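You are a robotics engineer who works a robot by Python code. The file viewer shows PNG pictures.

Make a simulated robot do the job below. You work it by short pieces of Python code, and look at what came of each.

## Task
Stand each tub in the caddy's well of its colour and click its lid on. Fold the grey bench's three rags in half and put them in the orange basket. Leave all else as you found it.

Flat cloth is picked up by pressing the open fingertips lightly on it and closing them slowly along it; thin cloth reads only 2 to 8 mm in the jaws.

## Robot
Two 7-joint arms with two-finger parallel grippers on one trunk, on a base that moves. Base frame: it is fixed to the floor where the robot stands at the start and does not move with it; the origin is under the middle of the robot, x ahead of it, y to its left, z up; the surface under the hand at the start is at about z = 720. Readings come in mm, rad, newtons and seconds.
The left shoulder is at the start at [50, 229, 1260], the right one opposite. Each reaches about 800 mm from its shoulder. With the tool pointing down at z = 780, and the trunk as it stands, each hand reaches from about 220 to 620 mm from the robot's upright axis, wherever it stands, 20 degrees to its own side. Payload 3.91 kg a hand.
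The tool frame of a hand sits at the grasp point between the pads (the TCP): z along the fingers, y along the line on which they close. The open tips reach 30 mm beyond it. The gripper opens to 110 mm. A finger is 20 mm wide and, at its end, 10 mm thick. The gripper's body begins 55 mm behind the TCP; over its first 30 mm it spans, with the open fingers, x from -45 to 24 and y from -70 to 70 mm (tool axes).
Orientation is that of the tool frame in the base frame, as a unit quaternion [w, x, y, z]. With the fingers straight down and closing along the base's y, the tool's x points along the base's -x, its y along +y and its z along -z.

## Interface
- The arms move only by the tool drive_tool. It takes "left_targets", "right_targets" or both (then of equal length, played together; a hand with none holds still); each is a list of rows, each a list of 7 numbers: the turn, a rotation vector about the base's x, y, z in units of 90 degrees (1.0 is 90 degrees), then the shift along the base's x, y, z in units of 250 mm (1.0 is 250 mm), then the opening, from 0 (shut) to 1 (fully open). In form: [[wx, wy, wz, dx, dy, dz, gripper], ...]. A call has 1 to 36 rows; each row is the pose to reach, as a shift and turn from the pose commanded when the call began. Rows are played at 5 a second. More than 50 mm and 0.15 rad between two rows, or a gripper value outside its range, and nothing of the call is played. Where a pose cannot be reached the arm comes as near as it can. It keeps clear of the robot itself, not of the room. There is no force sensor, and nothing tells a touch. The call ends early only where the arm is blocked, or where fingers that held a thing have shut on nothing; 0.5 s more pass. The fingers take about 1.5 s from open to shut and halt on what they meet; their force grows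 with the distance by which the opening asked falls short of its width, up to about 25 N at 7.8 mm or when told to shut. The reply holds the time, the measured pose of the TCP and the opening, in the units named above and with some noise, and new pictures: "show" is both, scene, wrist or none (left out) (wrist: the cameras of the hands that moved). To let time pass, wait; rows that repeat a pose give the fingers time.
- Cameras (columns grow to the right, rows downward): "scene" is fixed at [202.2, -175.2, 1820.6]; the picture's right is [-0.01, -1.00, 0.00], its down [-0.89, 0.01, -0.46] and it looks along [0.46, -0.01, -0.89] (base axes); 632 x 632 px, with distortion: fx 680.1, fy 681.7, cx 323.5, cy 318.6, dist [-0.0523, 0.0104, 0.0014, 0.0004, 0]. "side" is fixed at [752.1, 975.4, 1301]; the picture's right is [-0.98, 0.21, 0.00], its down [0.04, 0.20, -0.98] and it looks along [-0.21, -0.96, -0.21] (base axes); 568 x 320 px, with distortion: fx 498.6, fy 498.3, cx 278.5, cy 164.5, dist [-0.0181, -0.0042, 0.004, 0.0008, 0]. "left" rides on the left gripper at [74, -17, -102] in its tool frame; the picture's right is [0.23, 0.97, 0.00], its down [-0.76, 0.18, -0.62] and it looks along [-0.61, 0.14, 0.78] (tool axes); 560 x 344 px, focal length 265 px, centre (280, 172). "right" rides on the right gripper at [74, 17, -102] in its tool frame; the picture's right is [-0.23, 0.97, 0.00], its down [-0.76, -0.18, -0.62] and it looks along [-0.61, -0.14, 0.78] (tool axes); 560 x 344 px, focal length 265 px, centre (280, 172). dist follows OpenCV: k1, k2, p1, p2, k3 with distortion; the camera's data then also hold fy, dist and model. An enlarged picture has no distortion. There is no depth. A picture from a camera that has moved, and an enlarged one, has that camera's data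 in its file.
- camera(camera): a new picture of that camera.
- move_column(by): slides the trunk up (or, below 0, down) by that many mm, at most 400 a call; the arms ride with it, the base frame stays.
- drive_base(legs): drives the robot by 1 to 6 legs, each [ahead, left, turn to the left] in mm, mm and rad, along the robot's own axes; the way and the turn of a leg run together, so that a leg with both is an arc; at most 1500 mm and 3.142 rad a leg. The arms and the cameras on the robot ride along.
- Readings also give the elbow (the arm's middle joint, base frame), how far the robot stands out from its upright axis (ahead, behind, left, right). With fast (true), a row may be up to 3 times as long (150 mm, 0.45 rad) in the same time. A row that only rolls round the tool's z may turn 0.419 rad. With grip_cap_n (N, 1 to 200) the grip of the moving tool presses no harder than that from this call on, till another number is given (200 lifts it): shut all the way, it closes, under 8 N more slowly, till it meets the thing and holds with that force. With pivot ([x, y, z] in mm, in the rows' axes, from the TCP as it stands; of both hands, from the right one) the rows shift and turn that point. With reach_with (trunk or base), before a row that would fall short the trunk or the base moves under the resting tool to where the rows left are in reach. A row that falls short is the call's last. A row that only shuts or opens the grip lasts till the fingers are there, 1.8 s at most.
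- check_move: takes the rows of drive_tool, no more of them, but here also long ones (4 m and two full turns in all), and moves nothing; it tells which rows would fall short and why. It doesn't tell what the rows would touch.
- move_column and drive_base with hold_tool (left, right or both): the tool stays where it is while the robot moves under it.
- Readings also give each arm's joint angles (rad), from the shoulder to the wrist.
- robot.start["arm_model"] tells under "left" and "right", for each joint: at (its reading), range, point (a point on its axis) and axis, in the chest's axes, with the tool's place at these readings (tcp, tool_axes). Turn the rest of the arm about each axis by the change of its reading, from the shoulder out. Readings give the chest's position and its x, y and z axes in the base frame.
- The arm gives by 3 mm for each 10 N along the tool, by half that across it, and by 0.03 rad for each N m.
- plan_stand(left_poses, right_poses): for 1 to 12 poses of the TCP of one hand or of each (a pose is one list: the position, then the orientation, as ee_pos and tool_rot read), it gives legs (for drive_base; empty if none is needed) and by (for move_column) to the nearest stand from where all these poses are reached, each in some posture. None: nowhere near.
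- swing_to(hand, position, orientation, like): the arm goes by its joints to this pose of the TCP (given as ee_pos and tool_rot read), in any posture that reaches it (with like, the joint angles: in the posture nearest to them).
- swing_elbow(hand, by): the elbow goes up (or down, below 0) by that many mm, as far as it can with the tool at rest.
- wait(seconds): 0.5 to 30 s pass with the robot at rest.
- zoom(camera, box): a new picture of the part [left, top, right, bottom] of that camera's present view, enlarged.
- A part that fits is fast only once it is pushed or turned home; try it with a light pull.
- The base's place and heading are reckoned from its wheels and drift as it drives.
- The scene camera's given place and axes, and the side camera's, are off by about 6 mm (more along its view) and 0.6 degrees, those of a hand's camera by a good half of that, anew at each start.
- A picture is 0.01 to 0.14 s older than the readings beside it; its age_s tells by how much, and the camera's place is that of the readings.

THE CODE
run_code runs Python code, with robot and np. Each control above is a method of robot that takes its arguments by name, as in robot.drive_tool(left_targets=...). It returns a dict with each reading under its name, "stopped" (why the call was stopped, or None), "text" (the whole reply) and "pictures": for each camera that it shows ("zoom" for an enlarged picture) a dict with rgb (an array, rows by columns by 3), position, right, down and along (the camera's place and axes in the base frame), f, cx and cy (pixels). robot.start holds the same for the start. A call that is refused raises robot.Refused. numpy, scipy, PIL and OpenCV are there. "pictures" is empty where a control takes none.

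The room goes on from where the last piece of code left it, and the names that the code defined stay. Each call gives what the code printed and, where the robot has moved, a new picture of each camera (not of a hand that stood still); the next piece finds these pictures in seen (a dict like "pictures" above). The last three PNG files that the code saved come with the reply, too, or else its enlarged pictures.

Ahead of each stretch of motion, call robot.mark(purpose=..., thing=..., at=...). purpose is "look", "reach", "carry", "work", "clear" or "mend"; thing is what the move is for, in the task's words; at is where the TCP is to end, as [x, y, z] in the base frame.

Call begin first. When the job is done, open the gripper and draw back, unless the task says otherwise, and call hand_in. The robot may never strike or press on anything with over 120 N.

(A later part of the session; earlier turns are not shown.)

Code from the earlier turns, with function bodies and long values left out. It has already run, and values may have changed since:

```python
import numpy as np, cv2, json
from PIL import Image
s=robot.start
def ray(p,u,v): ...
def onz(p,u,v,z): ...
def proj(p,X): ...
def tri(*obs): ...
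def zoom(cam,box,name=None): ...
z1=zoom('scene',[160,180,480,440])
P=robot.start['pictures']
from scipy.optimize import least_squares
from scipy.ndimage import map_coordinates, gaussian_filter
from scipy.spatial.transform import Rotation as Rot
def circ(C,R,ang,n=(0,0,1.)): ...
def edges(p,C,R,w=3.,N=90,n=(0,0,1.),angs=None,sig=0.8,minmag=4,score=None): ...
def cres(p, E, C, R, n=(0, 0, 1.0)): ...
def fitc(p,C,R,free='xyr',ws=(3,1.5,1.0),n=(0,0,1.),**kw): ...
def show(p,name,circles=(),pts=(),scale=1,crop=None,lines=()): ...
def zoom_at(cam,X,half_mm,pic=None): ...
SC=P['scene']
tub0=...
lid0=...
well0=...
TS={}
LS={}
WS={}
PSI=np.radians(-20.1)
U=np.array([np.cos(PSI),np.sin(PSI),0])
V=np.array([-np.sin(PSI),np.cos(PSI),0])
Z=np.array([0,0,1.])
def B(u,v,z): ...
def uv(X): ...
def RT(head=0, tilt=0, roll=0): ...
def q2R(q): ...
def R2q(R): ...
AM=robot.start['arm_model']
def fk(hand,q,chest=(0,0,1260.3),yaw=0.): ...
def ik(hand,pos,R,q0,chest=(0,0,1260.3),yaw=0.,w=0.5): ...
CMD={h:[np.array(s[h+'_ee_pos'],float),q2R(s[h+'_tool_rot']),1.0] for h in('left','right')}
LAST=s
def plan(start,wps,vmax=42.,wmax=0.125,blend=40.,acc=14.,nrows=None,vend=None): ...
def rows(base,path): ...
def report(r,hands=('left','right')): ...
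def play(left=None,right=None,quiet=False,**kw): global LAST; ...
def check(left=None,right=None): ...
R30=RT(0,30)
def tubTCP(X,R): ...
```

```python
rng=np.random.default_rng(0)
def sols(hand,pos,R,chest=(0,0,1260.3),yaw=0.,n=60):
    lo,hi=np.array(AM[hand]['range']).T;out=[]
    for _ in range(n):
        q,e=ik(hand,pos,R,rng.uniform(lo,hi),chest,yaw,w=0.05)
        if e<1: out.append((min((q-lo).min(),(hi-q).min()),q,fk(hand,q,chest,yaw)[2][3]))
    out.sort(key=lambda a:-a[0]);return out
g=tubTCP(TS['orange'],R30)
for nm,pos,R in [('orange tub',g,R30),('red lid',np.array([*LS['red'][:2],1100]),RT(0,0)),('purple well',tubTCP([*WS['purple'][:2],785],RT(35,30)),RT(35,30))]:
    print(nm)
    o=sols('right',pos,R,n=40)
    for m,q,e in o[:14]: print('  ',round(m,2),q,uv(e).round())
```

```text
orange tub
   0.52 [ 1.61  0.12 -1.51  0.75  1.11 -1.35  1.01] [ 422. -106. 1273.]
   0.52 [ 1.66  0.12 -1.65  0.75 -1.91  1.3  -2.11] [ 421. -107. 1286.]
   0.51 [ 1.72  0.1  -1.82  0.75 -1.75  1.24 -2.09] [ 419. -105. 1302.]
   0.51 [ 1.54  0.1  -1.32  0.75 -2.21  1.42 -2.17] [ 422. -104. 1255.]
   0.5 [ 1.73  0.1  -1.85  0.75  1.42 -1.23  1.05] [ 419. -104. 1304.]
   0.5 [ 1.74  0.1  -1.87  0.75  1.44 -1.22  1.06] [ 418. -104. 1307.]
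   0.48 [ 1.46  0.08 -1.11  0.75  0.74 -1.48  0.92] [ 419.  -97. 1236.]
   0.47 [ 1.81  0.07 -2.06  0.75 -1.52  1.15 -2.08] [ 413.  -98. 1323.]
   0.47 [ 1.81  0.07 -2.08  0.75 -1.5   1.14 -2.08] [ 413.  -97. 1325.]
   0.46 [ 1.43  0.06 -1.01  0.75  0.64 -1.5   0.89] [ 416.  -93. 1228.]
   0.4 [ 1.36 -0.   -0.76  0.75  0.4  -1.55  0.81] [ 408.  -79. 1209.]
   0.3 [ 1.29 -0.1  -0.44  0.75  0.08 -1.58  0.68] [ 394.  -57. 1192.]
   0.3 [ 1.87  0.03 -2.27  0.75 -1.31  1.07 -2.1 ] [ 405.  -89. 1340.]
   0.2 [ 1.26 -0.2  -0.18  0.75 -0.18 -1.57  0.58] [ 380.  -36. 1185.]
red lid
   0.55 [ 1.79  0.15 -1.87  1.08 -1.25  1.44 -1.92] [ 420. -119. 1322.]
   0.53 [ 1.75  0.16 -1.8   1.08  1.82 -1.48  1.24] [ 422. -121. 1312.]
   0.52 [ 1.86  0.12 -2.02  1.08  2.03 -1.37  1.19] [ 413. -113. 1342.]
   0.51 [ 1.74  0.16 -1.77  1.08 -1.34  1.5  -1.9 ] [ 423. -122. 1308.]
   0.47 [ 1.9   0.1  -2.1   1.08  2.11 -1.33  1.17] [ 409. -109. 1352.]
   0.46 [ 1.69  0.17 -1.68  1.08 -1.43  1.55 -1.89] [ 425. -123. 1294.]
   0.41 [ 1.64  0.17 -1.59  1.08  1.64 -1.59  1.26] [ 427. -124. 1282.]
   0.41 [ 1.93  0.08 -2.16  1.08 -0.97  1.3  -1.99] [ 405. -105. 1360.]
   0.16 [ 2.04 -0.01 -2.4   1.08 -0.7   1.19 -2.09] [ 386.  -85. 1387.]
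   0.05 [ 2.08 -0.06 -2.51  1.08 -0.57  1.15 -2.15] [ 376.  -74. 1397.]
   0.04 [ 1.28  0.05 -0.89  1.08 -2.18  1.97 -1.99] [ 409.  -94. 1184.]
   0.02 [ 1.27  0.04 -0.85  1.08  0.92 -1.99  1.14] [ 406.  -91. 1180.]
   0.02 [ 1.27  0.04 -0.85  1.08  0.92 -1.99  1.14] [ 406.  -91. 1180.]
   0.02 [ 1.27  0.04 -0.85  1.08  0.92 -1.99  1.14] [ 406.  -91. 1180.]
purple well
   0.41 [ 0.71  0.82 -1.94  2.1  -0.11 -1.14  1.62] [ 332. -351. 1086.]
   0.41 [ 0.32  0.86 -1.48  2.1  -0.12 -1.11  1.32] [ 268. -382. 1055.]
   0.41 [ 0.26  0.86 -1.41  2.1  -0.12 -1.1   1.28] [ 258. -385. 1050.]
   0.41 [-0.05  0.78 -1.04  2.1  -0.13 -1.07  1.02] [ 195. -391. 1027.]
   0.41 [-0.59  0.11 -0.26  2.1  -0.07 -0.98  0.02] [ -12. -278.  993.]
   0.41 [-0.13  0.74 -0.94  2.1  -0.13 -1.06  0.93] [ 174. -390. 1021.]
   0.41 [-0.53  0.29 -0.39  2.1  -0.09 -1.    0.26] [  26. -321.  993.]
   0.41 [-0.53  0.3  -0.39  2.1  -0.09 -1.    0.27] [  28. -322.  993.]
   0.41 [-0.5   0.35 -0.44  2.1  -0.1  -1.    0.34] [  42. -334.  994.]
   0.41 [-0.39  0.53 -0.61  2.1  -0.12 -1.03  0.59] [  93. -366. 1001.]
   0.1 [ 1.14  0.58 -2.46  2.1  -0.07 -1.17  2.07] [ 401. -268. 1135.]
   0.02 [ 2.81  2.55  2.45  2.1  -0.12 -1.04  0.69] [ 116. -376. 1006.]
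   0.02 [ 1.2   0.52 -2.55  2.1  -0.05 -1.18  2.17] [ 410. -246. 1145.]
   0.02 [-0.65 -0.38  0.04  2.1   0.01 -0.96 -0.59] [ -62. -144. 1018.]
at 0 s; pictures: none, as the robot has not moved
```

```python
def track(hand,path,q0,chest=(0,0,1260.3),yaw=0.,w=2.0):
    q=np.array(q0,float);out=[]
    lo,hi=np.array(AM[hand]['range']).T
    for p,R,*_ in path:
        def f(x):
            pp,r,_=fk(hand,x,chest,yaw)
            m=np.minimum(x-lo,hi-x)
            return np.r_[pp-p,200*(r*R.inv()).as_rotvec(),w*(x-q),2*np.maximum(0,.35-m)]
        r=least_squares(f,np.clip(q,lo+.021,hi-.021),bounds=(lo+.02,hi-.02));q=r.x
        out.append((q.copy(),np.linalg.norm(r.fun[:6]),np.minimum(q-lo,hi-q)))
    return out
for q0 in ([1.6,.2,-1.5,1.2,1.2,-1.4,1.1],[1.6,.2,-1.5,1.2,1.2-np.pi,1.4,1.1-np.pi]):
  print('branch',q0)
  for hd in (0,35):
    for c in ('red','purple'):
        Rw=RT(hd,30);g=tubTCP(TS[c],R30);w=tubTCP([*WS[c][:2],785],Rw)
        q,_=ik('right',g,R30,q0)
        o=track('right',plan([g,R30,.5],[[g+60*Z,R30,.5],[B(400,uv(g)[1],1180),R30,.5],[w+80*Z,Rw,.5],[w,Rw,.5]]),q)
        print(hd,c,o[0][0],o[-1][0],round(max(a[1] for a in o),1),np.min([a[2] for a in o],0))
    R0=RT(hd,0)
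    for c in ('red','purple'):
        g=np.array([*LS[c][:2],1100]);w=np.array([*WS[c][:2],805])
        q,_=ik('right',g,R0,q0)
        o=track('right',plan([g,R0,.5],[[g+40*Z,R0,.5],[B(400,uv(g)[1],1140),R0,.5],[w+80*Z,R0,.5],[w,R0,.5]]),q)
        print('lid',hd,c,o[0][0],o[-1][0],round(max(a[1] for a in o),1),np.min([a[2] for a in o],0))
```

```text
branch [1.6, 0.2, -1.5, 1.2, 1.2, -1.4, 1.1]
0 red [ 1.64  0.26 -1.54  1.25  1.11 -1.52  1.34] [ 1.17  0.08 -2.17  1.53  0.63 -1.28  2.28] 0.0 [1.15 0.48 0.4  0.54 1.53 0.24 0.72]
0 purple [ 1.63  0.54 -1.52  1.18  1.14 -1.37  1.01] [ 1.02  0.46 -2.27  2.04  0.23 -1.51  2.46] 0.0 [1.13 0.86 0.27 0.02 1.49 0.23 0.51]
lid 0 red [ 1.57  0.17 -1.43  1.07  1.5  -1.7   1.25] [ 1.11  0.25 -1.83  1.42  1.15 -1.16  1.67] 0.0 [1.32 0.56 0.74 0.81 1.23 0.27 1.25]
lid 0 purple [ 1.58  0.66 -1.46  1.52  1.57 -1.69  1.21] [ 1.03  0.71 -1.94  2.01  0.83 -1.16  1.9 ] 0.0 [1.29 1.06 0.62 0.24 1.15 0.28 1.09]
35 red [ 1.64  0.26 -1.54  1.25  1.11 -1.52  1.34] [ 1.18  0.27 -2.18  1.68  0.38 -1.    1.81] 0.0 [1.15 0.64 0.38 0.46 1.53 0.24 1.04]
35 purple [ 1.63  0.54 -1.52  1.18  1.14 -1.37  1.01] [ 1.01  0.7  -2.29  2.1  -0.08 -1.16  1.9 ] 16.7 [1.13 0.94 0.18 0.02 1.49 0.23 0.95]
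lid 35 red [ 1.57  0.17 -1.44  1.07  1.51 -1.69  0.64] [ 1.12  0.25 -1.83  1.42  1.16 -1.16  1.06] 0.0 [1.32 0.57 0.73 0.81 1.22 0.28 1.86]
lid 35 purple [ 1.58  0.66 -1.46  1.52  1.57 -1.69  0.6 ] [ 1.03  0.71 -1.94  2.01  0.83 -1.16  1.29] 0.0 [1.29 1.06 0.62 0.24 1.15 0.28 1.7 ]
branch [1.6, 0.2, -1.5, 1.2, -1.9415926535897932, 1.4, -2.041592653589793]
0 red [ 1.64  0.26 -1.54  1.25 -2.03  1.52 -1.8 ] [ 1.17  0.08 -2.17  1.53 -2.51  1.28 -0.86] 0.0 [1.15 0.48 0.4  0.54 0.36 0.24 1.18]
0 purple [ 1.62  0.54 -1.52  1.17 -2.    1.37 -2.13] [ 1.12  0.37 -2.4   2.04 -2.84  1.47 -0.55] 0.0 [1.13 0.77 0.16 0.02 0.02 0.23 0.85]
lid 0 red [ 1.57  0.17 -1.43  1.07 -1.64  1.7  -1.89] [ 1.11  0.25 -1.83  1.42 -1.99  1.16 -1.48] 0.0 [1.32 0.56 0.74 0.81 0.87 0.27 1.11]
lid 0 purple [ 1.58  0.66 -1.46  1.52 -1.57  1.69 -1.93] [ 1.03  0.71 -1.94  2.01 -2.32  1.16 -1.25] 0.0 [1.29 1.06 0.62 0.24 0.55 0.28 1.07]
35 red [ 1.64  0.26 -1.54  1.25 -2.03  1.52 -1.8 ] [ 1.21  0.24 -2.24  1.68 -2.75  0.98 -1.28] 0.0 [1.15 0.64 0.33 0.46 0.12 0.23 1.18]
35 purple [ 1.62  0.54 -1.52  1.17 -2.    1.37 -2.13] [ 1.31  0.36 -2.55  2.09 -2.84  1.16 -0.99] 37.6 [1.13 0.76 0.02 0.02 0.02 0.23 0.85]
lid 35 red [ 1.57  0.17 -1.44  1.07 -1.63  1.69 -2.5 ] [ 1.12  0.25 -1.83  1.42 -1.98  1.16 -2.08] 0.0 [1.32 0.57 0.73 0.81 0.88 0.28 0.5 ]
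lid 35 purple [ 1.58  0.66 -1.46  1.52 -1.57  1.69 -2.54] [ 1.03  0.71 -1.94  2.01 -2.32  1.16 -1.86] 0.0 [1.29 1.06 0.62 0.24 0.55 0.28 0.46]
at 0 s; pictures: none, as the robot has not moved
```

```python
qr=np.array(s['right_joint angles'])
g=tubTCP(TS['red'],R30)
for nm,pre in [('near',g-B(70,0,0)+110*Z),('far',B(430,-20,1270))]:
    q1,e=ik('right',pre,R30,[1.6,.3,-1.5,1.3,1.2,-1.4,1.2]);print(nm,uv(pre),q1,e)
    for f in np.linspace(0,1,11):
        p,R,pts=fk('right',qr+f*(q1-qr));print('  ',uv(p).round(),R.apply([0,0,1]),'elbow',uv(pts[3]).round(),'wrist',uv(pts[5]).round())
print('cabinet corner',uv(onz(P['left'],345,133,0)),uv(onz(P['left'],470,10,0)),'bin',uv(onz(P['scene'],184,437,400)))
print(check(left=plan(CMD['left'],[[[330,300,1260],RT(20,0),1.]])))
```

```text
near [ 543.7   136.4  1239.36] [ 1.83  0.27 -1.46  1.43  1.26 -1.74  1.45] 0.0006512868684706962
   [ 318. -144. 1336.] [-0.  0. -1.] elbow [ 188. -410. 1479.] wrist [ 319. -144. 1526.]
   [ 345. -111. 1378.] [ 0.19  0.58 -0.79] elbow [ 185. -455. 1424.] wrist [ 349. -227. 1529.]
   [ 391. -112. 1451.] [ 0.37  0.88 -0.29] elbow [ 197. -482. 1363.] wrist [ 382. -294. 1506.]
   [ 458. -150. 1510.] [0.51 0.83 0.23] elbow [ 224. -489. 1304.] wrist [ 422. -331. 1466.]
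   [ 543. -191. 1525.] [0.63 0.56 0.54] elbow [ 263. -476. 1256.] wrist [ 466. -331. 1423.]
   [ 632. -191. 1492.] [0.79 0.28 0.54] elbow [ 310. -445. 1224.] wrist [ 510. -293. 1389.]
   [ 696. -132. 1431.] [0.93 0.18 0.31] elbow [ 357. -400. 1212.] wrist [ 541. -224. 1372.]
   [ 712.  -32. 1364.] [ 0.98  0.22 -0.04] elbow [ 397. -343. 1221.] wrist [ 552. -134. 1372.]
   [ 677.   66. 1304.] [ 0.87  0.26 -0.42] elbow [ 425. -281. 1250.] wrist [ 539.  -37. 1383.]
   [ 612.  125. 1259.] [ 0.67  0.14 -0.73] elbow [ 434. -217. 1291.] wrist [ 501.   56. 1397.]
   [ 544.  136. 1239.] [ 0.47 -0.17 -0.87] elbow [ 423. -156. 1339.] wrist [ 449.  136. 1404.]
far [ 430.  -20. 1270.] [ 1.96  0.73 -1.34  2.15  1.56 -1.92  1.71] 0.0017250215715100888
   [ 318. -144. 1336.] [-0.  0. -1.] elbow [ 188. -410. 1479.] wrist [ 319. -144. 1526.]
   [ 323. -101. 1365.] [ 0.15  0.54 -0.83] elbow [ 176. -450. 1435.] wrist [ 330. -207. 1523.]
   [ 341.  -81. 1431.] [ 0.31  0.87 -0.39] elbow [ 178. -477. 1386.] wrist [ 342. -256. 1505.]
   [ 377.  -96. 1500.] [0.43 0.9  0.11] elbow [ 194. -491. 1337.] wrist [ 358. -284. 1480.]
   [ 430. -128. 1540.] [0.56 0.7  0.45] elbow [ 221. -491. 1295.] wrist [ 377. -289. 1454.]
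   [ 492. -143. 1536.] [0.71 0.46 0.53] elbow [ 258. -479. 1266.] wrist [ 395. -271. 1435.]
   [ 541. -118. 1494.] [0.87 0.33 0.36] elbow [ 300. -455. 1252.] wrist [ 407. -235. 1426.]
   [ 554.  -64. 1431.] [0.94 0.34 0.03] elbow [ 340. -423. 1255.] wrist [ 408. -185. 1426.]
   [ 528.  -11. 1361.] [ 0.87  0.34 -0.37] elbow [ 373. -385. 1276.] wrist [ 396. -128. 1431.]
   [ 478.    6. 1301.] [ 0.68  0.19 -0.71] elbow [ 395. -344. 1311.] wrist [ 370.  -72. 1436.]
   [ 430.  -20. 1270.] [ 0.47 -0.17 -0.87] elbow [ 402. -303. 1356.] wrist [ 335.  -20. 1434.]
cabinet corner [754.48 920.24   0.  ] [-26.94 962.9    0.  ] bin [576.64 339.24 400.  ]
every row is in reach
at 0 s; pictures: scene, side
```

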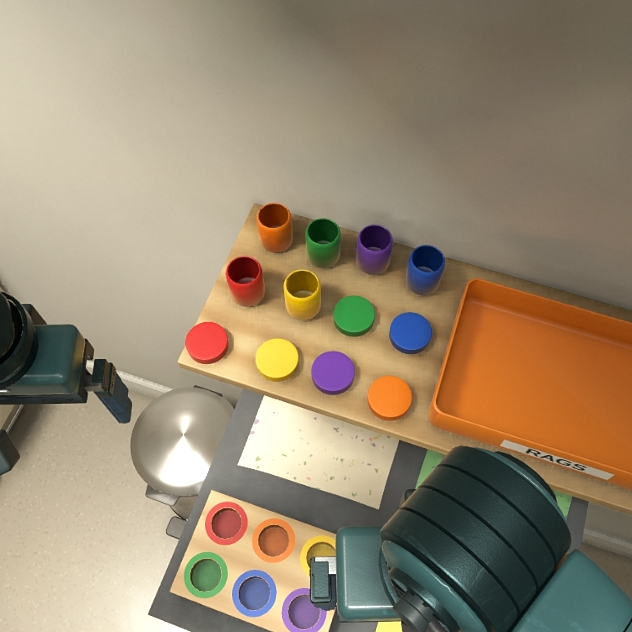

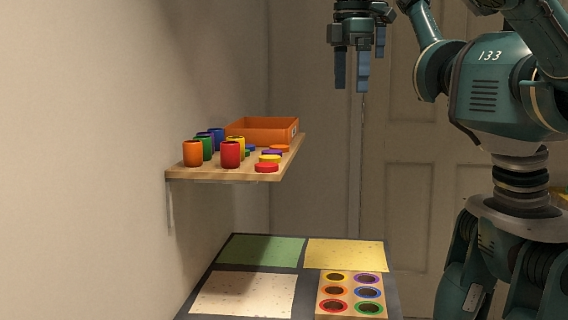

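```python
tl=[330,300,1265]
robot.mark(purpose='clear',thing='left hand, out of the way between the tubs and the caddy',at=tl)
r=play(left=plan(CMD['left'],[[tl,RT(20,0),1.]]),show='none')
pre=B(480,70,1250)
q1,e=ik('right',pre,R30,[1.8,.4,-1.5,1.7,1.3,-1.7,1.4]);print(q1,e)
robot.mark(purpose='reach',thing='red tub',at=list(map(float,tubTCP(TS['red'],R30))))
try:
    r=robot.swing_to(hand='right',position=list(map(float,pre)),orientation=R2q(R30),like=list(map(float,q1)))
    CMD['right']=[pre,R30,1.0];LAST=r;print(r['text']);report(r)
except robot.Refused as ex: print('refused',ex)
```

```text
left uvz [ 206.23  395.25 1265.1 ] err [-0.5  0.3  0.1] rot err deg [-0.   -0.11  0.21] w 110.1 q [ 2.25  1.21 -1.65  2.06  2.06 -1.94  0.94] elbow [ -34.09  532.84 1339.  ]
t 2.2 stopped None chest [-0.3, -0.1, 1259.8]
[ 1.88  0.47 -1.43  1.83  1.39 -1.83  1.64] 0.0005067399519982449
refused it found no way there; nothing moved
at 2 s; pictures: scene, left, side
```

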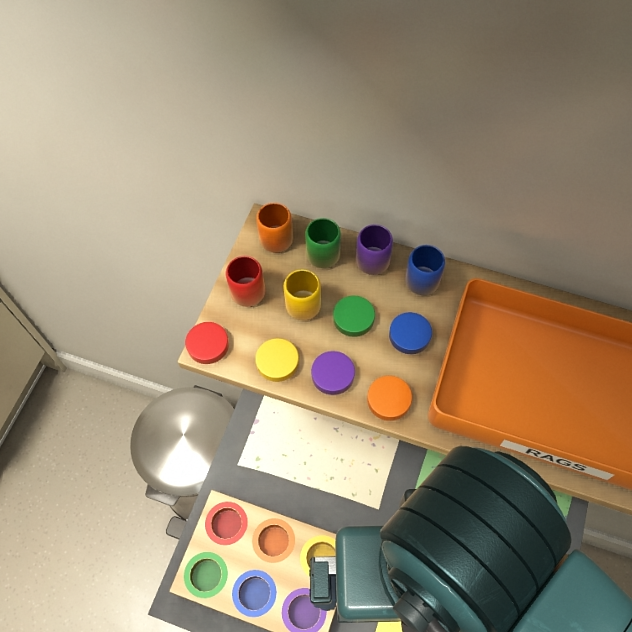

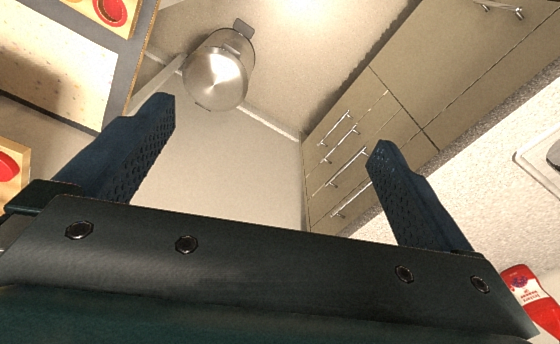

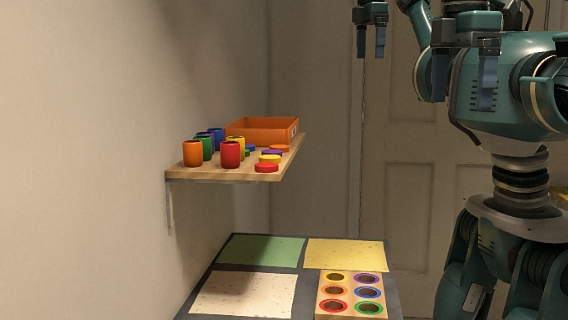

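```python
def swing_eval(hand,qa,qb,chest=(0,0,1260.3),yaw=0.):
    ps=[fk(hand,qa+f*(qb-qa),chest,yaw) for f in np.linspace(0,1,21)]
    a,b=ps[0][0],ps[-1][0];d=(b-a)/np.linalg.norm(b-a)
    dev=max(np.linalg.norm((p[0]-a)-d*np.clip((p[0]-a)@d,0,np.linalg.norm(b-a))) for p in ps)
    umax=max(uv(p[0]+p[1].apply([0,0,30]))[0] for p in ps);zmin=min(p[0][2] for p in ps)
    return dev,umax,zmin
res=[]
for u_ in (480,520,560):
  for v_ in (-40,20,80):
    for z_ in (1280,1340,1400):
      for tl_ in (30,45,60):
        for hd in (0,25):
          for j3 in (-1.2,-1.8):
            R=RT(hd,tl_);q,e=ik('right',B(u_,v_,z_),R,[1.8,.5,j3,1.8,1.3,-1.4,1.4])
            if e<1 and abs(q[5])<1.85 and q[3]<2.35: res.append((swing_eval('right',qr,q),u_,v_,z_,tl_,hd,q))
res.sort(key=lambda a:a[0][0])
for a in res[:25]: print(np.round(a[0]),a[1:6],a[6])
```

```text
[ 184.  563. 1280.] (520, -40, 1280, 60, 25) [ 2.03  1.12 -1.62  2.3   1.01 -1.26  1.21]
[ 187.  600. 1280.] (560, -40, 1280, 60, 25) [ 2.01  1.1  -1.65  2.17  1.   -1.17  1.13]
[ 192.  530. 1280.] (480, 20, 1280, 60, 25) [ 2.05  0.88 -1.62  2.33  0.98 -1.4   1.44]
[ 192.  567. 1280.] (520, 20, 1280, 60, 25) [ 2.03  0.9  -1.65  2.21  0.96 -1.31  1.35]
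[ 193.  573. 1280.] (520, -40, 1280, 60, 25) [ 1.73  1.11 -1.29  2.3   0.97 -1.37  1.13]
[ 195.  602. 1280.] (560, 20, 1280, 60, 25) [ 2.    0.89 -1.67  2.09  0.95 -1.21  1.26]
[ 197.  620. 1280.] (560, -40, 1280, 60, 0) [ 2.08  0.86 -1.75  2.12  0.92 -1.59  1.57]
[ 198.  610. 1280.] (560, -40, 1280, 60, 25) [ 1.71  1.09 -1.31  2.17  0.96 -1.28  1.05]
[ 198.  586. 1280.] (520, -40, 1280, 60, 0) [ 2.11  0.85 -1.72  2.24  0.96 -1.69  1.65]
[ 201.  550. 1280.] (480, 20, 1280, 60, 25) [ 1.79  0.87 -1.34  2.33  0.93 -1.54  1.34]
[ 203.  569. 1336.] (520, -40, 1340, 60, 25) [ 2.13  1.07 -1.54  2.2   1.18 -1.32  1.11]
[ 203.  532. 1336.] (480, -40, 1340, 60, 25) [ 2.17  1.08 -1.5   2.31  1.22 -1.41  1.19]
[ 204.  585. 1280.] (520, 20, 1280, 60, 25) [ 1.76  0.89 -1.35  2.21  0.9  -1.44  1.24]
[ 205.  606. 1336.] (560, -40, 1340, 60, 25) [ 2.1   1.05 -1.57  2.07  1.16 -1.24  1.02]
[ 206.  626. 1336.] (560, -40, 1340, 60, 0) [ 2.18  0.83 -1.69  2.02  1.04 -1.62  1.45]
[ 207.  591. 1336.] (520, -40, 1340, 60, 0) [ 2.22  0.83 -1.65  2.14  1.1  -1.71  1.53]
[ 208.  577. 1280.] (520, 80, 1280, 60, 25) [ 2.02  0.68 -1.67  2.09  0.93 -1.34  1.44]
[ 208.  543. 1280.] (480, 80, 1280, 60, 25) [ 2.05  0.66 -1.64  2.19  0.96 -1.43  1.53]
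[ 209.  619. 1280.] (560, 20, 1280, 60, 25) [ 1.74  0.89 -1.37  2.09  0.89 -1.35  1.15]
[ 210.  602. 1280.] (520, -40, 1280, 60, 0) [ 1.85  0.85 -1.44  2.24  0.87 -1.83  1.54]
[ 210.  611. 1280.] (560, 80, 1280, 60, 25) [ 2.    0.69 -1.69  1.97  0.93 -1.24  1.35]
[ 210.  602. 1336.] (520, -40, 1400, 60, 0) [ 2.31  0.78 -1.6   2.    1.2  -1.73  1.41]
[ 211.  557. 1336.] (480, -40, 1340, 60, 0) [ 2.25  0.81 -1.61  2.24  1.17 -1.79  1.62]
[ 211.  636. 1336.] (560, -40, 1400, 60, 0) [ 2.28  0.78 -1.64  1.89  1.14 -1.65  1.34]
[ 211.  635. 1280.] (560, -40, 1280, 60, 0) [ 1.82  0.86 -1.45  2.12  0.81 -1.72  1.46]
at 2 s; pictures: none, as the robot has not moved
```

```python
res=[]
for u_ in (500,540):
  for v_ in (-60,-20,20):
    for z_ in (1220,1250):
      for tl_ in (55,70):
        for hd in (25,40):
            R=RT(hd,tl_);q,e=ik('right',B(u_,v_,z_),R,[1.9,.8,-1.7,2.1,1.0,-1.2,1.3])
            if e<1 and abs(q[5])<1.85 and q[3]<2.4: res.append((swing_eval('right',qr,q),u_,v_,z_,tl_,hd,q))
res.sort(key=lambda a:a[0][0])
for a in res[:25]: print(np.round(a[0]),a[1:6],a[6])
```

```text
[ 127.  565. 1220.] (540, -60, 1220, 70, 40) [ 1.83  1.39 -1.75  2.32  0.7  -0.68  1.06]
[ 130.  564. 1220.] (540, -20, 1220, 70, 40) [ 1.8   1.24 -1.72  2.3   0.6  -0.77  1.19]
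[ 132.  529. 1220.] (500, 20, 1220, 70, 40) [ 1.78  1.1  -1.7   2.39  0.52 -0.97  1.36]
[ 134.  571. 1220.] (540, -60, 1220, 70, 25) [ 1.82  1.26 -1.74  2.39  0.5  -1.07  1.38]
[ 137.  566. 1220.] (540, 20, 1220, 70, 40) [ 1.77  1.09 -1.7   2.26  0.55 -0.86  1.29]
[ 141.  565. 1250.] (540, -60, 1250, 70, 40) [ 1.9   1.38 -1.7   2.31  0.85 -0.72  0.97]
[ 141.  565. 1250.] (540, -20, 1250, 70, 40) [ 1.87  1.23 -1.69  2.28  0.74 -0.8   1.12]
[ 141.  573. 1220.] (540, -20, 1220, 70, 25) [ 1.81  1.1  -1.73  2.34  0.48 -1.16  1.46]
[ 142.  528. 1250.] (500, 20, 1250, 70, 40) [ 1.86  1.09 -1.66  2.38  0.65 -0.98  1.3 ]
[ 144.  571. 1250.] (540, -60, 1250, 70, 25) [ 1.89  1.26 -1.69  2.37  0.63 -1.09  1.31]
[ 147.  566. 1250.] (540, 20, 1250, 70, 40) [ 1.85  1.08 -1.68  2.24  0.68 -0.88  1.22]
[ 149.  572. 1250.] (540, -20, 1250, 70, 25) [ 1.88  1.09 -1.69  2.33  0.59 -1.17  1.4 ]
[ 152.  577. 1220.] (540, 20, 1220, 70, 25) [ 1.8   0.94 -1.73  2.28  0.47 -1.24  1.52]
[ 158.  541. 1250.] (500, 20, 1250, 70, 25) [ 1.9   0.92 -1.69  2.39  0.59 -1.36  1.54]
[ 159.  576. 1250.] (540, 20, 1250, 70, 25) [ 1.87  0.94 -1.7   2.27  0.57 -1.24  1.47]
[ 171.  548. 1220.] (500, -60, 1220, 55, 40) [ 1.94  1.35 -1.68  2.37  1.13 -0.97  0.87]
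[ 172.  545. 1220.] (500, -20, 1220, 55, 40) [ 1.93  1.19 -1.69  2.34  1.05 -1.01  1.01]
[ 177.  545. 1220.] (500, 20, 1220, 55, 40) [ 1.92  1.03 -1.69  2.29  0.99 -1.05  1.13]
[ 177.  550. 1220.] (500, -20, 1220, 55, 25) [ 1.95  1.05 -1.7   2.37  0.92 -1.29  1.36]
[ 178.  585. 1220.] (540, -60, 1220, 55, 25) [ 1.93  1.2  -1.71  2.28  0.95 -1.15  1.16]
[ 182.  582. 1220.] (540, -20, 1220, 55, 40) [ 1.91  1.16 -1.7   2.2   1.08 -0.94  0.91]
[ 182.  586. 1220.] (540, -20, 1220, 55, 25) [ 1.92  1.05 -1.71  2.23  0.92 -1.2   1.26]
[ 182.  585. 1220.] (540, -60, 1220, 55, 40) [ 1.92  1.3  -1.7   2.23  1.16 -0.91  0.77]
[ 184.  550. 1250.] (500, -60, 1250, 55, 25) [ 2.02  1.2  -1.64  2.38  1.06 -1.28  1.19]
[ 185.  547. 1250.] (500, -20, 1250, 55, 40) [ 1.98  1.17 -1.63  2.31  1.16 -1.06  0.96]
at 2 s; pictures: none, as the robot has not moved
```

```python
pre=B(520,25,1230);Rp=RT(28,62)
q1,e=ik('right',pre,Rp,[1.9,.8,-1.7,2.1,1.0,-1.2,1.3]);print(q1,e,swing_eval('right',qr,q1))
robot.mark(purpose='reach',thing='red tub',at=list(map(float,tubTCP(TS['red'],R30))))
try:
    r=robot.swing_to(hand='right',position=list(map(float,pre)),orientation=R2q(Rp),like=list(map(float,q1)))
    CMD['right']=[pre,Rp,1.0];LAST=r;print(r['text']);report(r)
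except robot.Refused as ex: print('refused',ex)
```

```text
[ 1.89  0.93 -1.7   2.28  0.74 -1.23  1.41] 0.0008687956136035933 (np.float64(170.66519220259272), np.float64(561.8069502530872), np.float64(1230.000315573862))
time_s: 6.9
left_ee_pos: [329.9, 299.9, 1265.1]
left_tool_rot: [0.001, -0.001, 1.0, 0.001]
left_width: 110.1
left_joint angles: [2.248, 1.21, -1.651, 2.061, 2.059, -1.936, 0.937]
left_elbow: [151.0, 512.0, 1340.1]
right_ee_pos: [497.3, -155.4, 1230.0]
right_tool_rot: [0.514, -0.06, 0.855, 0.036]
right_width: 110.1
right_joint angles: [1.822, 0.934, -1.621, 2.279, 0.735, -1.257, 1.375]
right_elbow: [244.0, -466.2, 1309.1]
trunk travel left (down, up): [-480.0, 23.0]
robot x, y, heading: [0.7, -2.8, 0.001]
stands out: [540.0, 300.0, 580.0, 530.0]
chest position: [-0.2, -0.2, 1260.5]
chest axes: [[1.0, 0.0, 0.0], [0.0, 1.0, 0.0], [0.0, 0.0, 1.0]]
left uvz [ 206.74  395.01 1265.1 ] err [-0.1 -0.1  0.1] rot err deg [ 0.11 -0.11  0.21] w 110.1 q [ 2.25  1.21 -1.65  2.06  2.06 -1.94  0.94] elbow [ -34.15  532.71 1340.1 ]
right uvz [ 520.42   24.97 1230.  ] err [ 0.38 -0.17  0.  ] rot err deg [-0.   -0.03  0.12] w 110.1 q [ 1.82  0.93 -1.62  2.28  0.73 -1.26  1.38] elbow [ 389.35 -353.95 1309.1 ]
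t 6.9 stopped None chest [-0.2, -0.2, 1260.5]
at 7 s; pictures: scene, right, side
```

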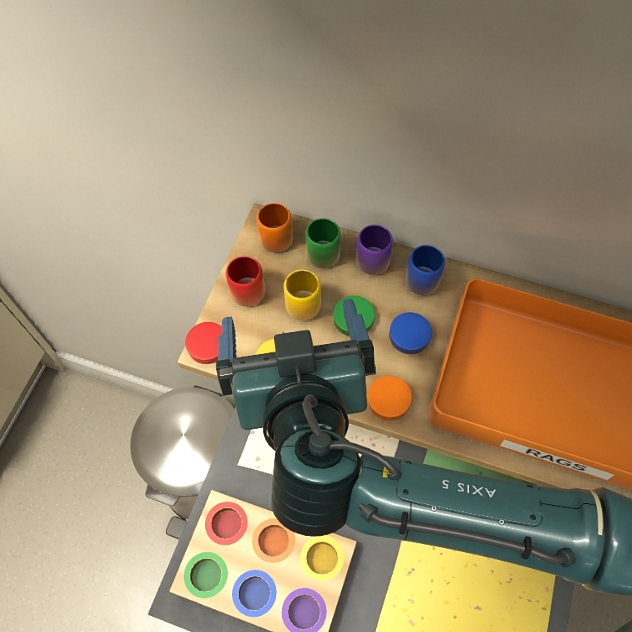

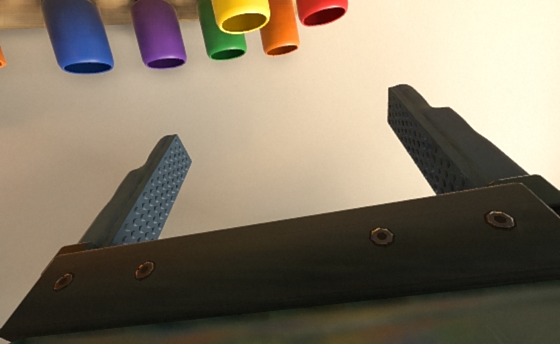

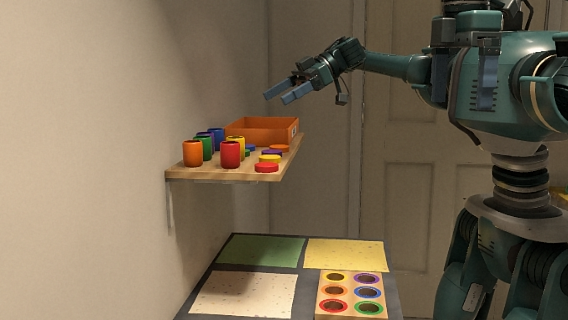

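```python
for c in WS:
    p=zoom_at('scene',WS[c][:3],80,SC)
    v,E,q=fitc(p,WS[c][:3],33,ws=(2,1.5,1));print(c,v,q,uv(v[:3]))
    if c in('yellow','purple'): WS[c]=v
zoom('scene',[200,290,400,490],'a.png')
OBS=[]
def rec(tag,hand='right'):
    r=robot.camera(camera=hand);p=r['pictures'][hand]
    d=dict(tag=tag,hand=hand,pic=p,r=r);OBS.append(d);return d
o=rec('swing');print({k:v for k,v in o['r'].items() if k not in('pictures','text')})
g=tubTCP(TS['red'],R30);a30=R30.apply([0,0,1])
pth=plan(CMD['right'],[[g-85*a30,R30,.6],[g-52*a30,R30,.56]])
print(len(pth),check(right=pth))
r=play(right=pth,show='none')
```

```text
red [408.16 -27.69 747.5   32.99] (90, 90) [392.82 114.26 747.5 ]
orange [ 381.44 -101.4   747.5    33.04] (76, 74) [393.05  35.87 747.5 ]
green [332.6   -0.38 747.5   32.98] (90, 90) [312.48 113.94 747.5 ]
blue [305.9  -74.05 747.5   33.01] (90, 90) [312.72  35.58 747.5 ]
purple [ 279.26 -147.65  747.5    33.03] (72, 72) [312.99 -42.69 747.5 ]
yellow [ 354.87 -175.    747.5    33.03] (90, 84) [393.39 -42.39 747.5 ]
{'stopped': None, 'taken': ''}
10 every row is in reach
right uvz [ 587.44  136.28 1173.9 ] err [-0.28 -0.03 -0.49] rot err deg [-0.11 -0.    0.04] w 62.7 q [ 1.75  0.28 -1.59  1.34  1.22 -1.56  1.41] elbow [ 428.81 -156.25 1314.9 ]
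t 9.4 stopped None chest [-0.2, -0.1, 1260.7]
at 9 s; pictures: scene, right, side, a.png
```

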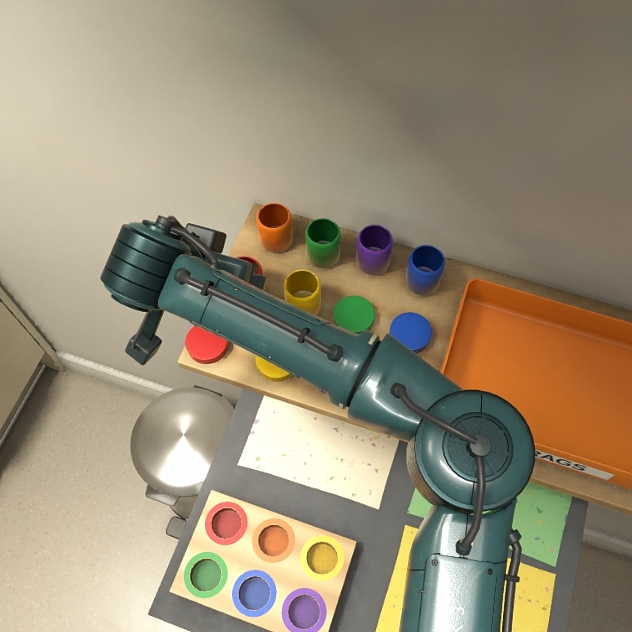

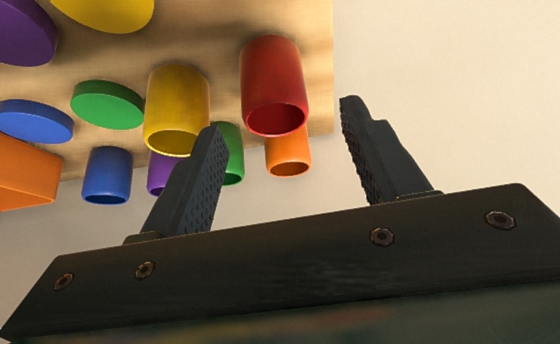

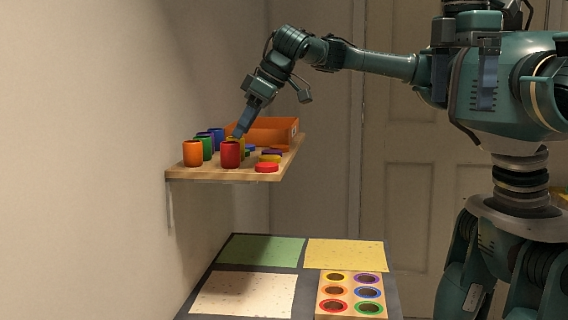

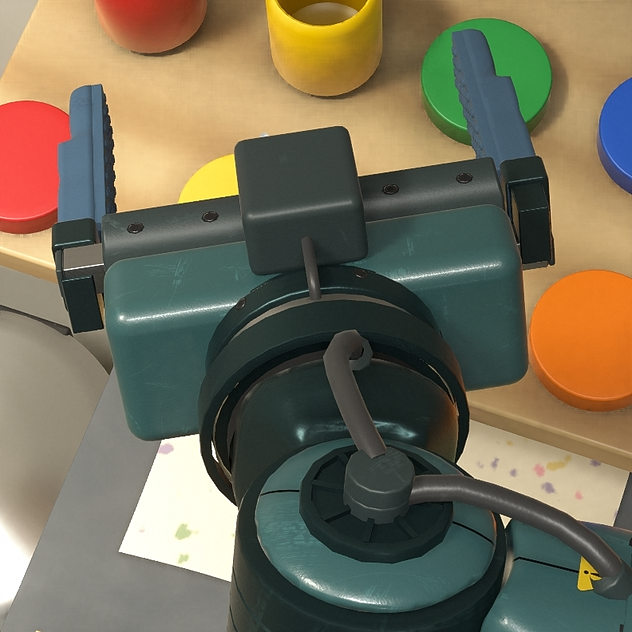

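```python
def toolpose(r,h='right'): return np.array(r[h+'_ee_pos'],float),q2R(r[h+'_tool_rot'])
def fingerlines(pos,R,w):
    L=[]
    for sg in(-1,1):
        y=sg*w/2
        L.append(pos+R.apply([[10,y,-40],[10,y,30],[-10,y,30],[-10,y,-40]]))
        L.append(pos+R.apply([[10,y,30],[10,y+sg*10,30],[10,y+sg*10,5]]))
    return L
pos,R=toolpose(LAST)
zp=zoom('right',[130,20,430,204]);print(zp['position'],zp['f'])
print('cam in tool',R.inv().apply(zp['position']-pos),R.inv().apply([zp['right'],zp['down'],zp['along']]))
show(zp,'a.png',[TS[c] for c in TS]+[LS['green']],lines=fingerlines(pos,R,LAST['right_width']),scale=2)
zs=zoom('side',[190,90,320,165])
show(zs,'b.png',[TS[c] for c in ('red','orange')],lines=fingerlines(pos,R,LAST['right_width']),scale=2)
```

```text
[ 496.   -18.7 1226.1] 494.0
cam in tool [  73.6    16.59 -102.89] [[-0.23  0.97  0.  ]
 [-0.76 -0.18 -0.62]
 [-0.61 -0.14  0.78]]
at 9 s; pictures: a.png, b.png
```

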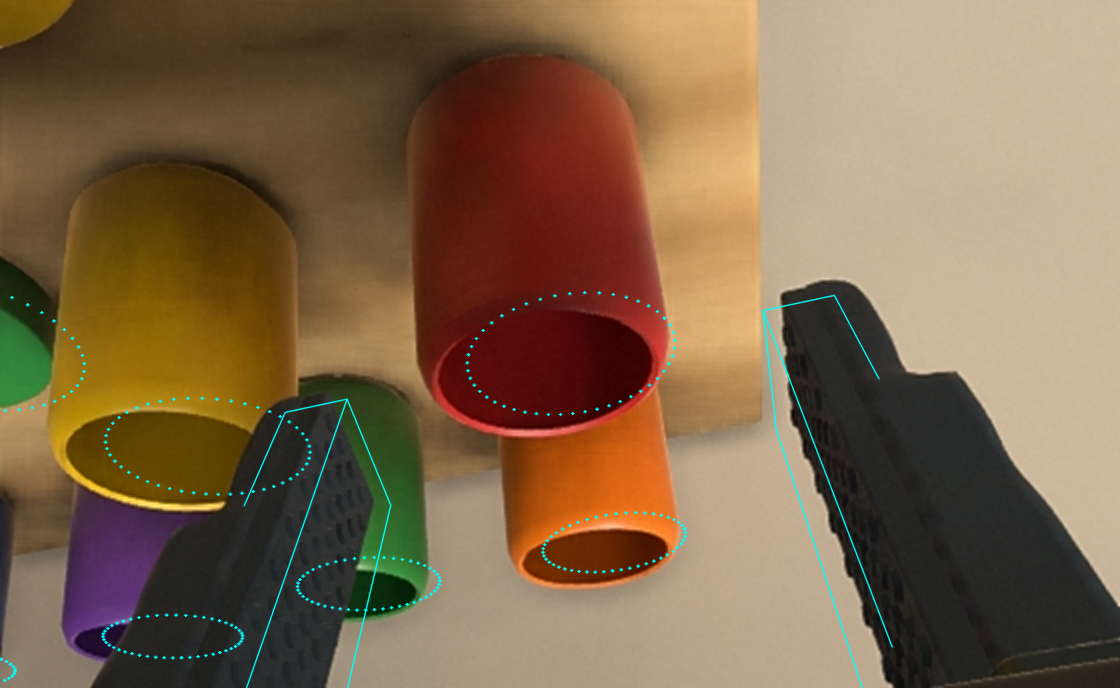

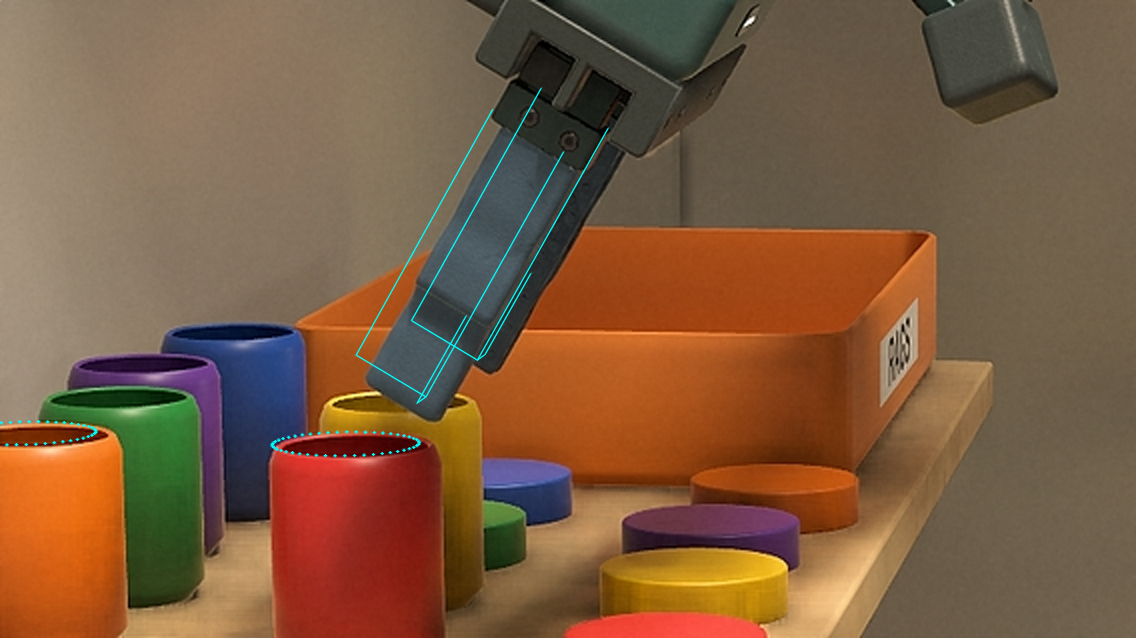

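```python
_ray,_proj=ray,proj
def ray(p,u,v): return _ray(p,u+0.5,v+0.5)
def proj(p,X): return _proj(p,X)-0.5
def crop(p,box,k,name=None,gain=1.):
    im=p['rgb'][box[1]:box[3],box[0]:box[2]]
    im=cv2.resize(im,None,fx=k,fy=k,interpolation=cv2.INTER_CUBIC)
    im=(255*np.clip(im/255.*gain,0,1)**0.7).astype(np.uint8)
    if name: Image.fromarray(im).save(name)
    return im
p0=OBS[0]['pic'];p1=robot.camera(camera='right')['pictures']['right']
A=np.hstack([crop(p0,(140,120,210,190),8),crop(p0,(375,70,445,140),8)])
Bq=np.hstack([crop(p1,(180,110,250,180),8),crop(p1,(325,80,395,150),8)])
Image.fromarray(np.vstack([A,Bq])).save('a.png')
for w,p,(ps,Rr) in[(110.1,p0,toolpose(OBS[0]['r']) if 'right_ee_pos' in OBS[0]['r'] else (pre,Rp)),(62.7,p1,(pos,R))]:
    print(w,proj(p,ps+Rr.apply([[10,-w/2,30],[-10,-w/2,30],[10,w/2,30],[-10,w/2,30]])))
```

```text
110.1 [[182.81 134.13]
 [197.25 161.45]
 [379.61  92.06]
 [379.49 125.64]]
62.7 [[222.2  126.02]
 [233.9  154.44]
 [333.63 102.29]
 [337.16 134.23]]
at 9 s; pictures: a.png
```

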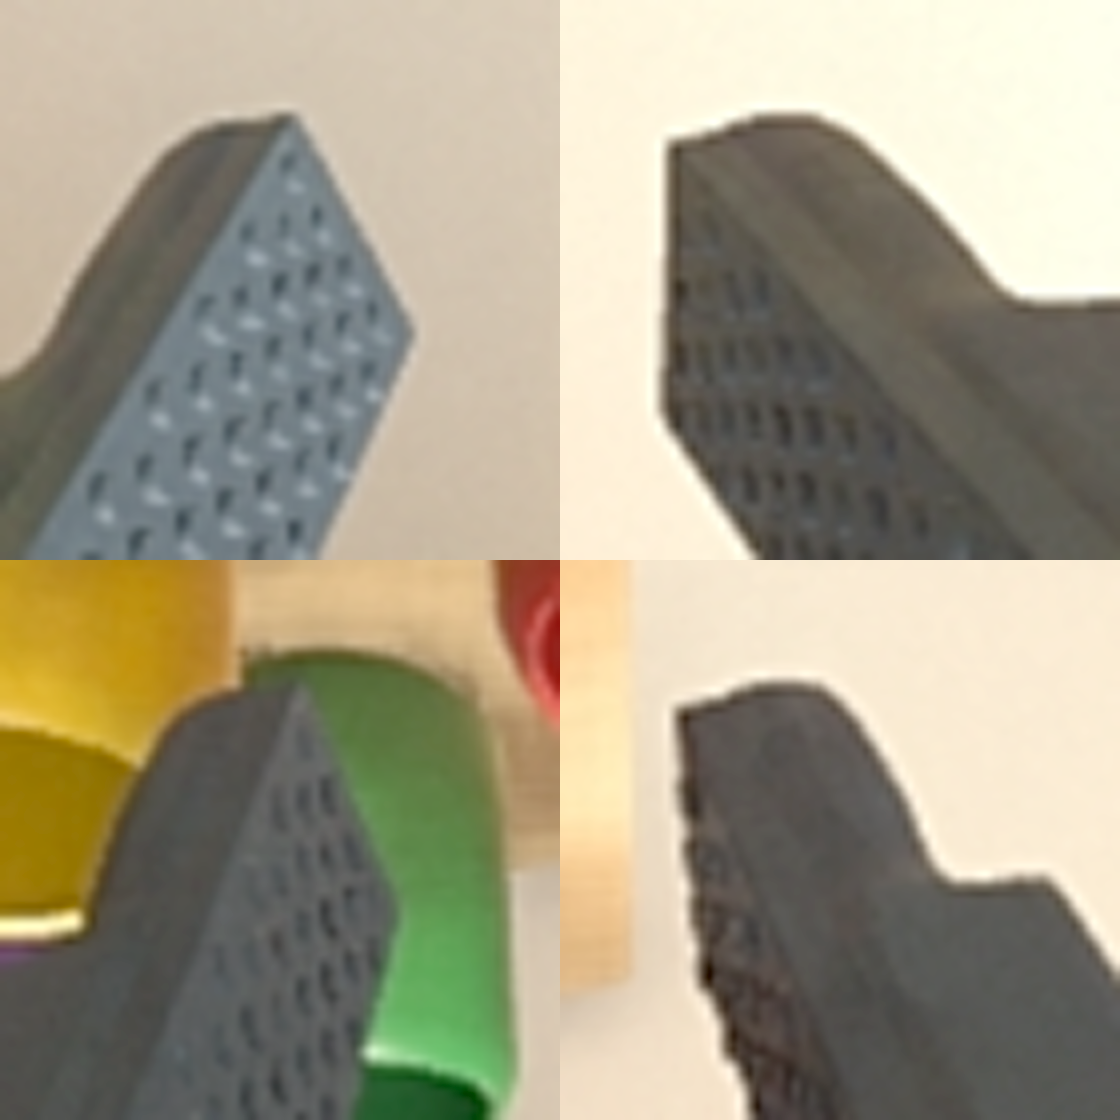

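```python
def camtool(p,pos,R):
    return R.inv().apply(p['position']-pos),R.inv().as_matrix()@np.stack([p['right'],p['down'],p['along']],1)
t0,M0=camtool(p1,pos,R);print(t0,camtool(P['right'],*toolpose(s))[0],camtool(P['left'],*toolpose(s,'left'))[0])
def orth(M): u_,_,v_=np.linalg.svd(M);return u_@v_
M0=orth(M0)
fobs=[(110.1,1,-1,175.9,133.7),(110.1,-1,-1,191.6,161.1),(110.1,1,1,388.1,87.4),(110.1,-1,1,387.1,120.8),
      (62.7,1,-1,217.2,124.6),(62.7,-1,-1,229.6,153.3),(62.7,1,1,338.9,98.3),(62.7,-1,1,342.1,131.4)]
def fres(x,fobs=fobs,t0=t0,M0=M0):
    t=t0+M0@x[:3];M=M0@Rot.from_rotvec(np.radians(x[3:6])).as_matrix();o=[]
    for w,sx,sy,u_,v_ in fobs:
        c=M.T@(np.array([sx*x[6],sy*(w/2+x[7]),x[8]])-t)
        o+=[(264.6*c[0]/c[2]+279.5-u_)/.3,(264.6*c[1]/c[2]+171.5-v_)/.3]
    return np.r_[o,x[:2]/2.5,x[2]/4,x[3:6]/.3,(x[6]-10)/1,x[7]/1,(x[8]-29)/1.5]
rr=least_squares(fres,[0,0,0,0,0,0,10,0,29]);print(rr.x,rr.fun,np.sqrt(np.diag(np.linalg.inv(rr.jac.T@rr.jac))))
CAL={'right':rr.x[:6].copy()}
def fix(p,hand='right'):
    x=CAL[hand];M=np.stack([p['right'],p['down'],p['along']],1);q=dict(p)
    q['position']=np.array(p['position'])+M@x[:3];M2=M@Rot.from_rotvec(np.radians(x[3:6])).as_matrix()
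    q['right'],q['down'],q['along']=M2.T;return q
zf=fix(zp);out=[]
for c,(u_,v_) in {'red':(272,185),'orange':(295,277),'yellow':(85,228)}.items():
    o_,d_=ray(zf,u_,v_);C=o_+d_*np.linalg.norm(TS[c][:3]-o_)*0.98
    v,E,q=fitc(zf,C,18.65,free='xyz',ws=(2.5,1.2,.8));out.append(v);print(c,uv(v[:3]),uv(v[:3]-TS[c][:3]),q)
show(zf,'a.png',out,lines=fingerlines(pos,R,LAST['right_width']),scale=2)
```

```text
[  73.6    16.59 -102.89] [  74.58   16.75 -102.47] [  73.74  -17.24 -101.09]
[-0.11  0.61  7.93 -0.13  0.03  0.27  9.48  0.74 28.26] [ 1.09  0.03 -1.01 -0.06 -0.31 -0.26  0.62  2.66  0.2   0.4  -0.17  0.25
 -0.34 -0.66 -0.13 -2.31 -0.04  0.24  1.98 -0.42  0.1   0.91 -0.52  0.74
 -0.49] [0.63 1.04 1.23 0.27 0.22 0.09 0.08 0.21 1.36]
red [ 626.72  130.91 1127.84] [ 5.02 -5.49  2.34] (79, 79)
orange [ 716.21  124.97 1126.9 ] [ 7.93 -6.4   1.4 ] (90, 90)
yellow [ 625.23   61.02 1131.  ] [-1.61 -2.68  5.5 ] (64, 58)
at 9 s; pictures: a.png
```

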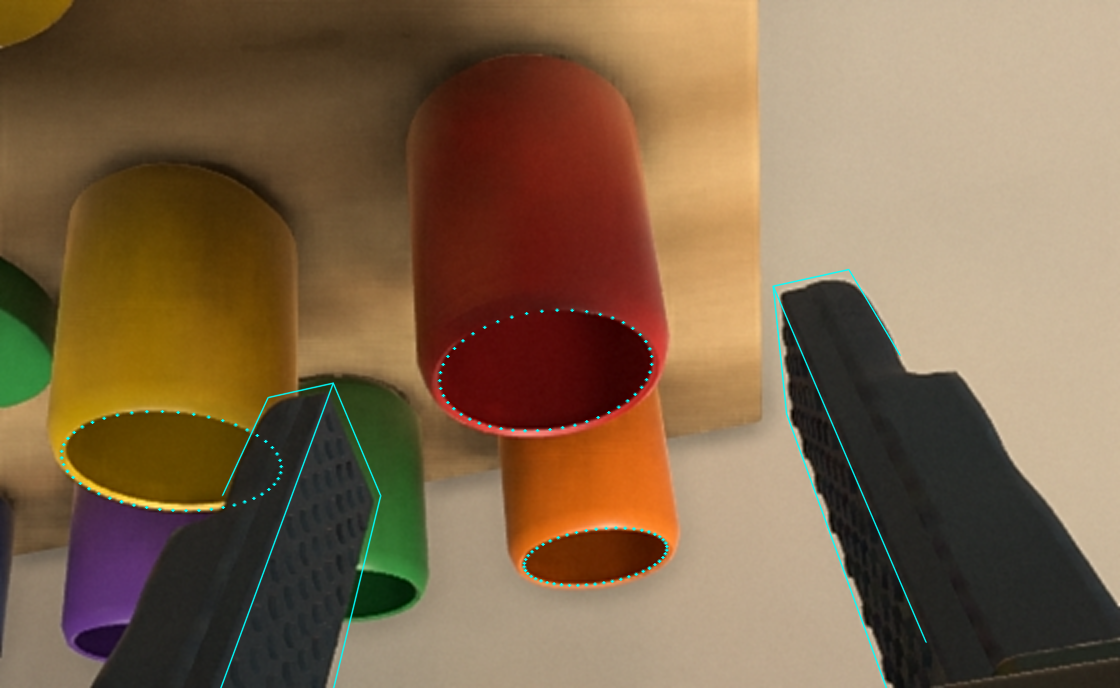

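```python
def handpic(hand,X,half,pos,R):
    """zoom of hand camera round X; camera place rebuilt from the (noise-free) mount and given tool pose"""
    p=campose(hand,dict(f=264.6,cx=280.,cy=172.,rgb=np.zeros((344,560,3))),pos,R)
    return campose(hand,zoom_at(hand,X,half,p),pos,R)
MOUNT={}
for h,sg in(('right',1),('left',-1)):
    ts=[];Ms=[]
    for r_ in (s,):
        t_,M_=camtool(r_['pictures'][h],*toolpose(r_,h));print(h,t_,M_.T)
MOUNT['right']=(t0,M0)
def campose(hand,p,pos,R):
    t_,M_=MOUNT[hand];q=dict(p);q['position']=pos+R.apply(t_);q['right'],q['down'],q['along']=(R.as_matrix()@M_).T
    return fix(q,hand)
pos,R=toolpose(LAST)
for c,i in(('red',0),('orange',1)):
  for half in (60,35,24):
    zz=handpic('right',out[i][:3],half,pos,R)
    v,E,q=fitc(zz,out[i][:3],18.65,free='xyz',ws=(1.5,1.,.6));print(c,half,round(zz['f']),uv(v[:3]-TS[c][:3]),q)
show(zz,'a.png',[v],scale=2)
```

```text
right [  74.58   16.75 -102.47] [[-0.23  0.97  0.  ]
 [-0.76 -0.18 -0.62]
 [-0.61 -0.14  0.78]]
left [  73.74  -17.24 -101.09] [[ 0.23  0.97  0.  ]
 [-0.76  0.18 -0.62]
 [-0.61  0.14  0.78]]
red 60 497 [ 5.02 -5.49  2.34] (85, 85)
red 35 851 [ 4.57 -5.45  2.65] (84, 83)
red 24 1245 [ 4.29 -5.42  2.83] (86, 85)
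orange 60 734 [ 6.79 -6.24  1.86] (90, 90)
orange 35 1256 [ 6.09 -6.2   2.16] (90, 90)
orange 24 1821 [ 5.57 -6.11  2.38] (90, 85)
at 9 s; pictures: a.png
```

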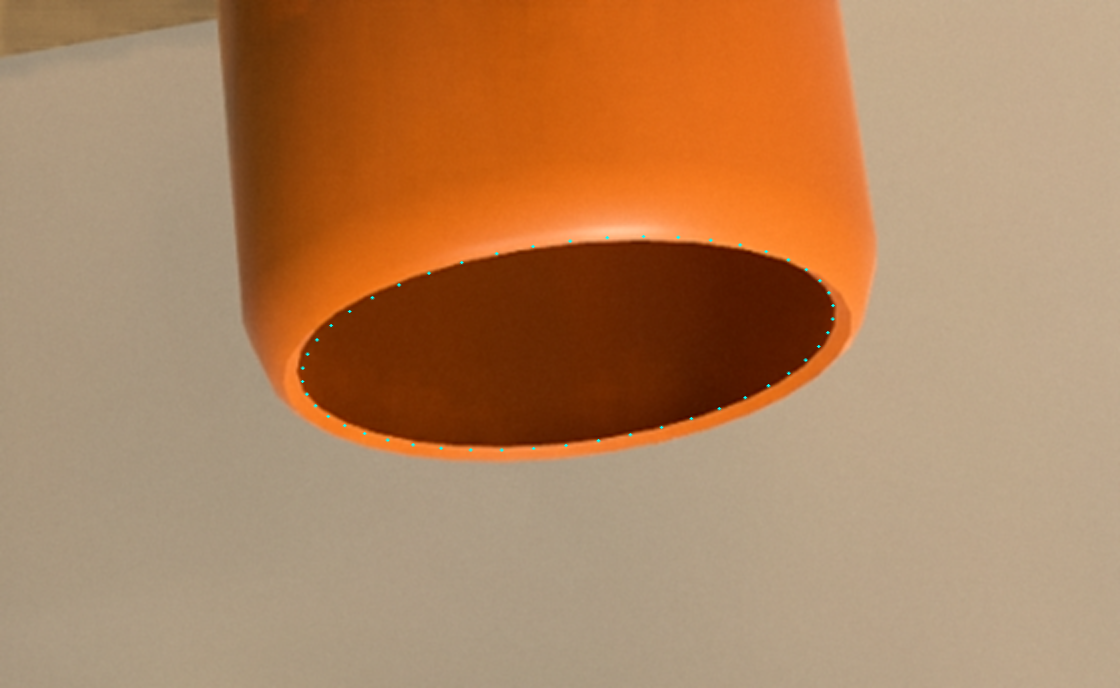

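```python
OFFS=B(3,-5.5,3.2)
g=tubTCP(TS['red'][:3]+OFFS,R30)
robot.mark(purpose='reach',thing='red tub',at=list(map(float,g)))
pth=plan(CMD['right'],[[g-40*a30,R30,.55,8],[g,R30,.55]],vmax=22,acc=10)
pth+=[[g,R30,37/110]]
r=play(right=pth,show='none')
pos,R=toolpose(r)
def meas_tub(C,pos,R,n=(0,0,1.),name=None,hand='right'):
    zz=handpic(hand,C,27,pos,R)
    v,E,q=fitc(zz,C,18.55,free='xyz',ws=(3,1.5,.8),n=n)
    if name: show(zz,name,[[*v,*n]],E,scale=2)
    return v[:3],q
C,q=meas_tub(TS['red'][:3]+OFFS,pos,R,name='a.png');print(uv(C),q,'in tool',R.inv().apply(C-pos))
zs=zoom('side',[190,110,300,175],'b.png')
```

```text
right uvz [ 616.9   130.87 1132.7 ] err [ 0.17 -0.1   0.14] rot err deg [ 0.03 -0.03 -0.04] w 40.8 q [ 1.69  0.28 -1.64  1.26  1.18 -1.45  1.36] elbow [ 431.53 -154.94 1295.1 ]
t 11.6 stopped None chest [-0.2, -0.2, 1260.8]
[ 621.93  130.25 1131.36] (73, 61) in tool [-3.69 -0.62  3.68]
at 12 s; pictures: scene, right, side, a.png, b.png
```

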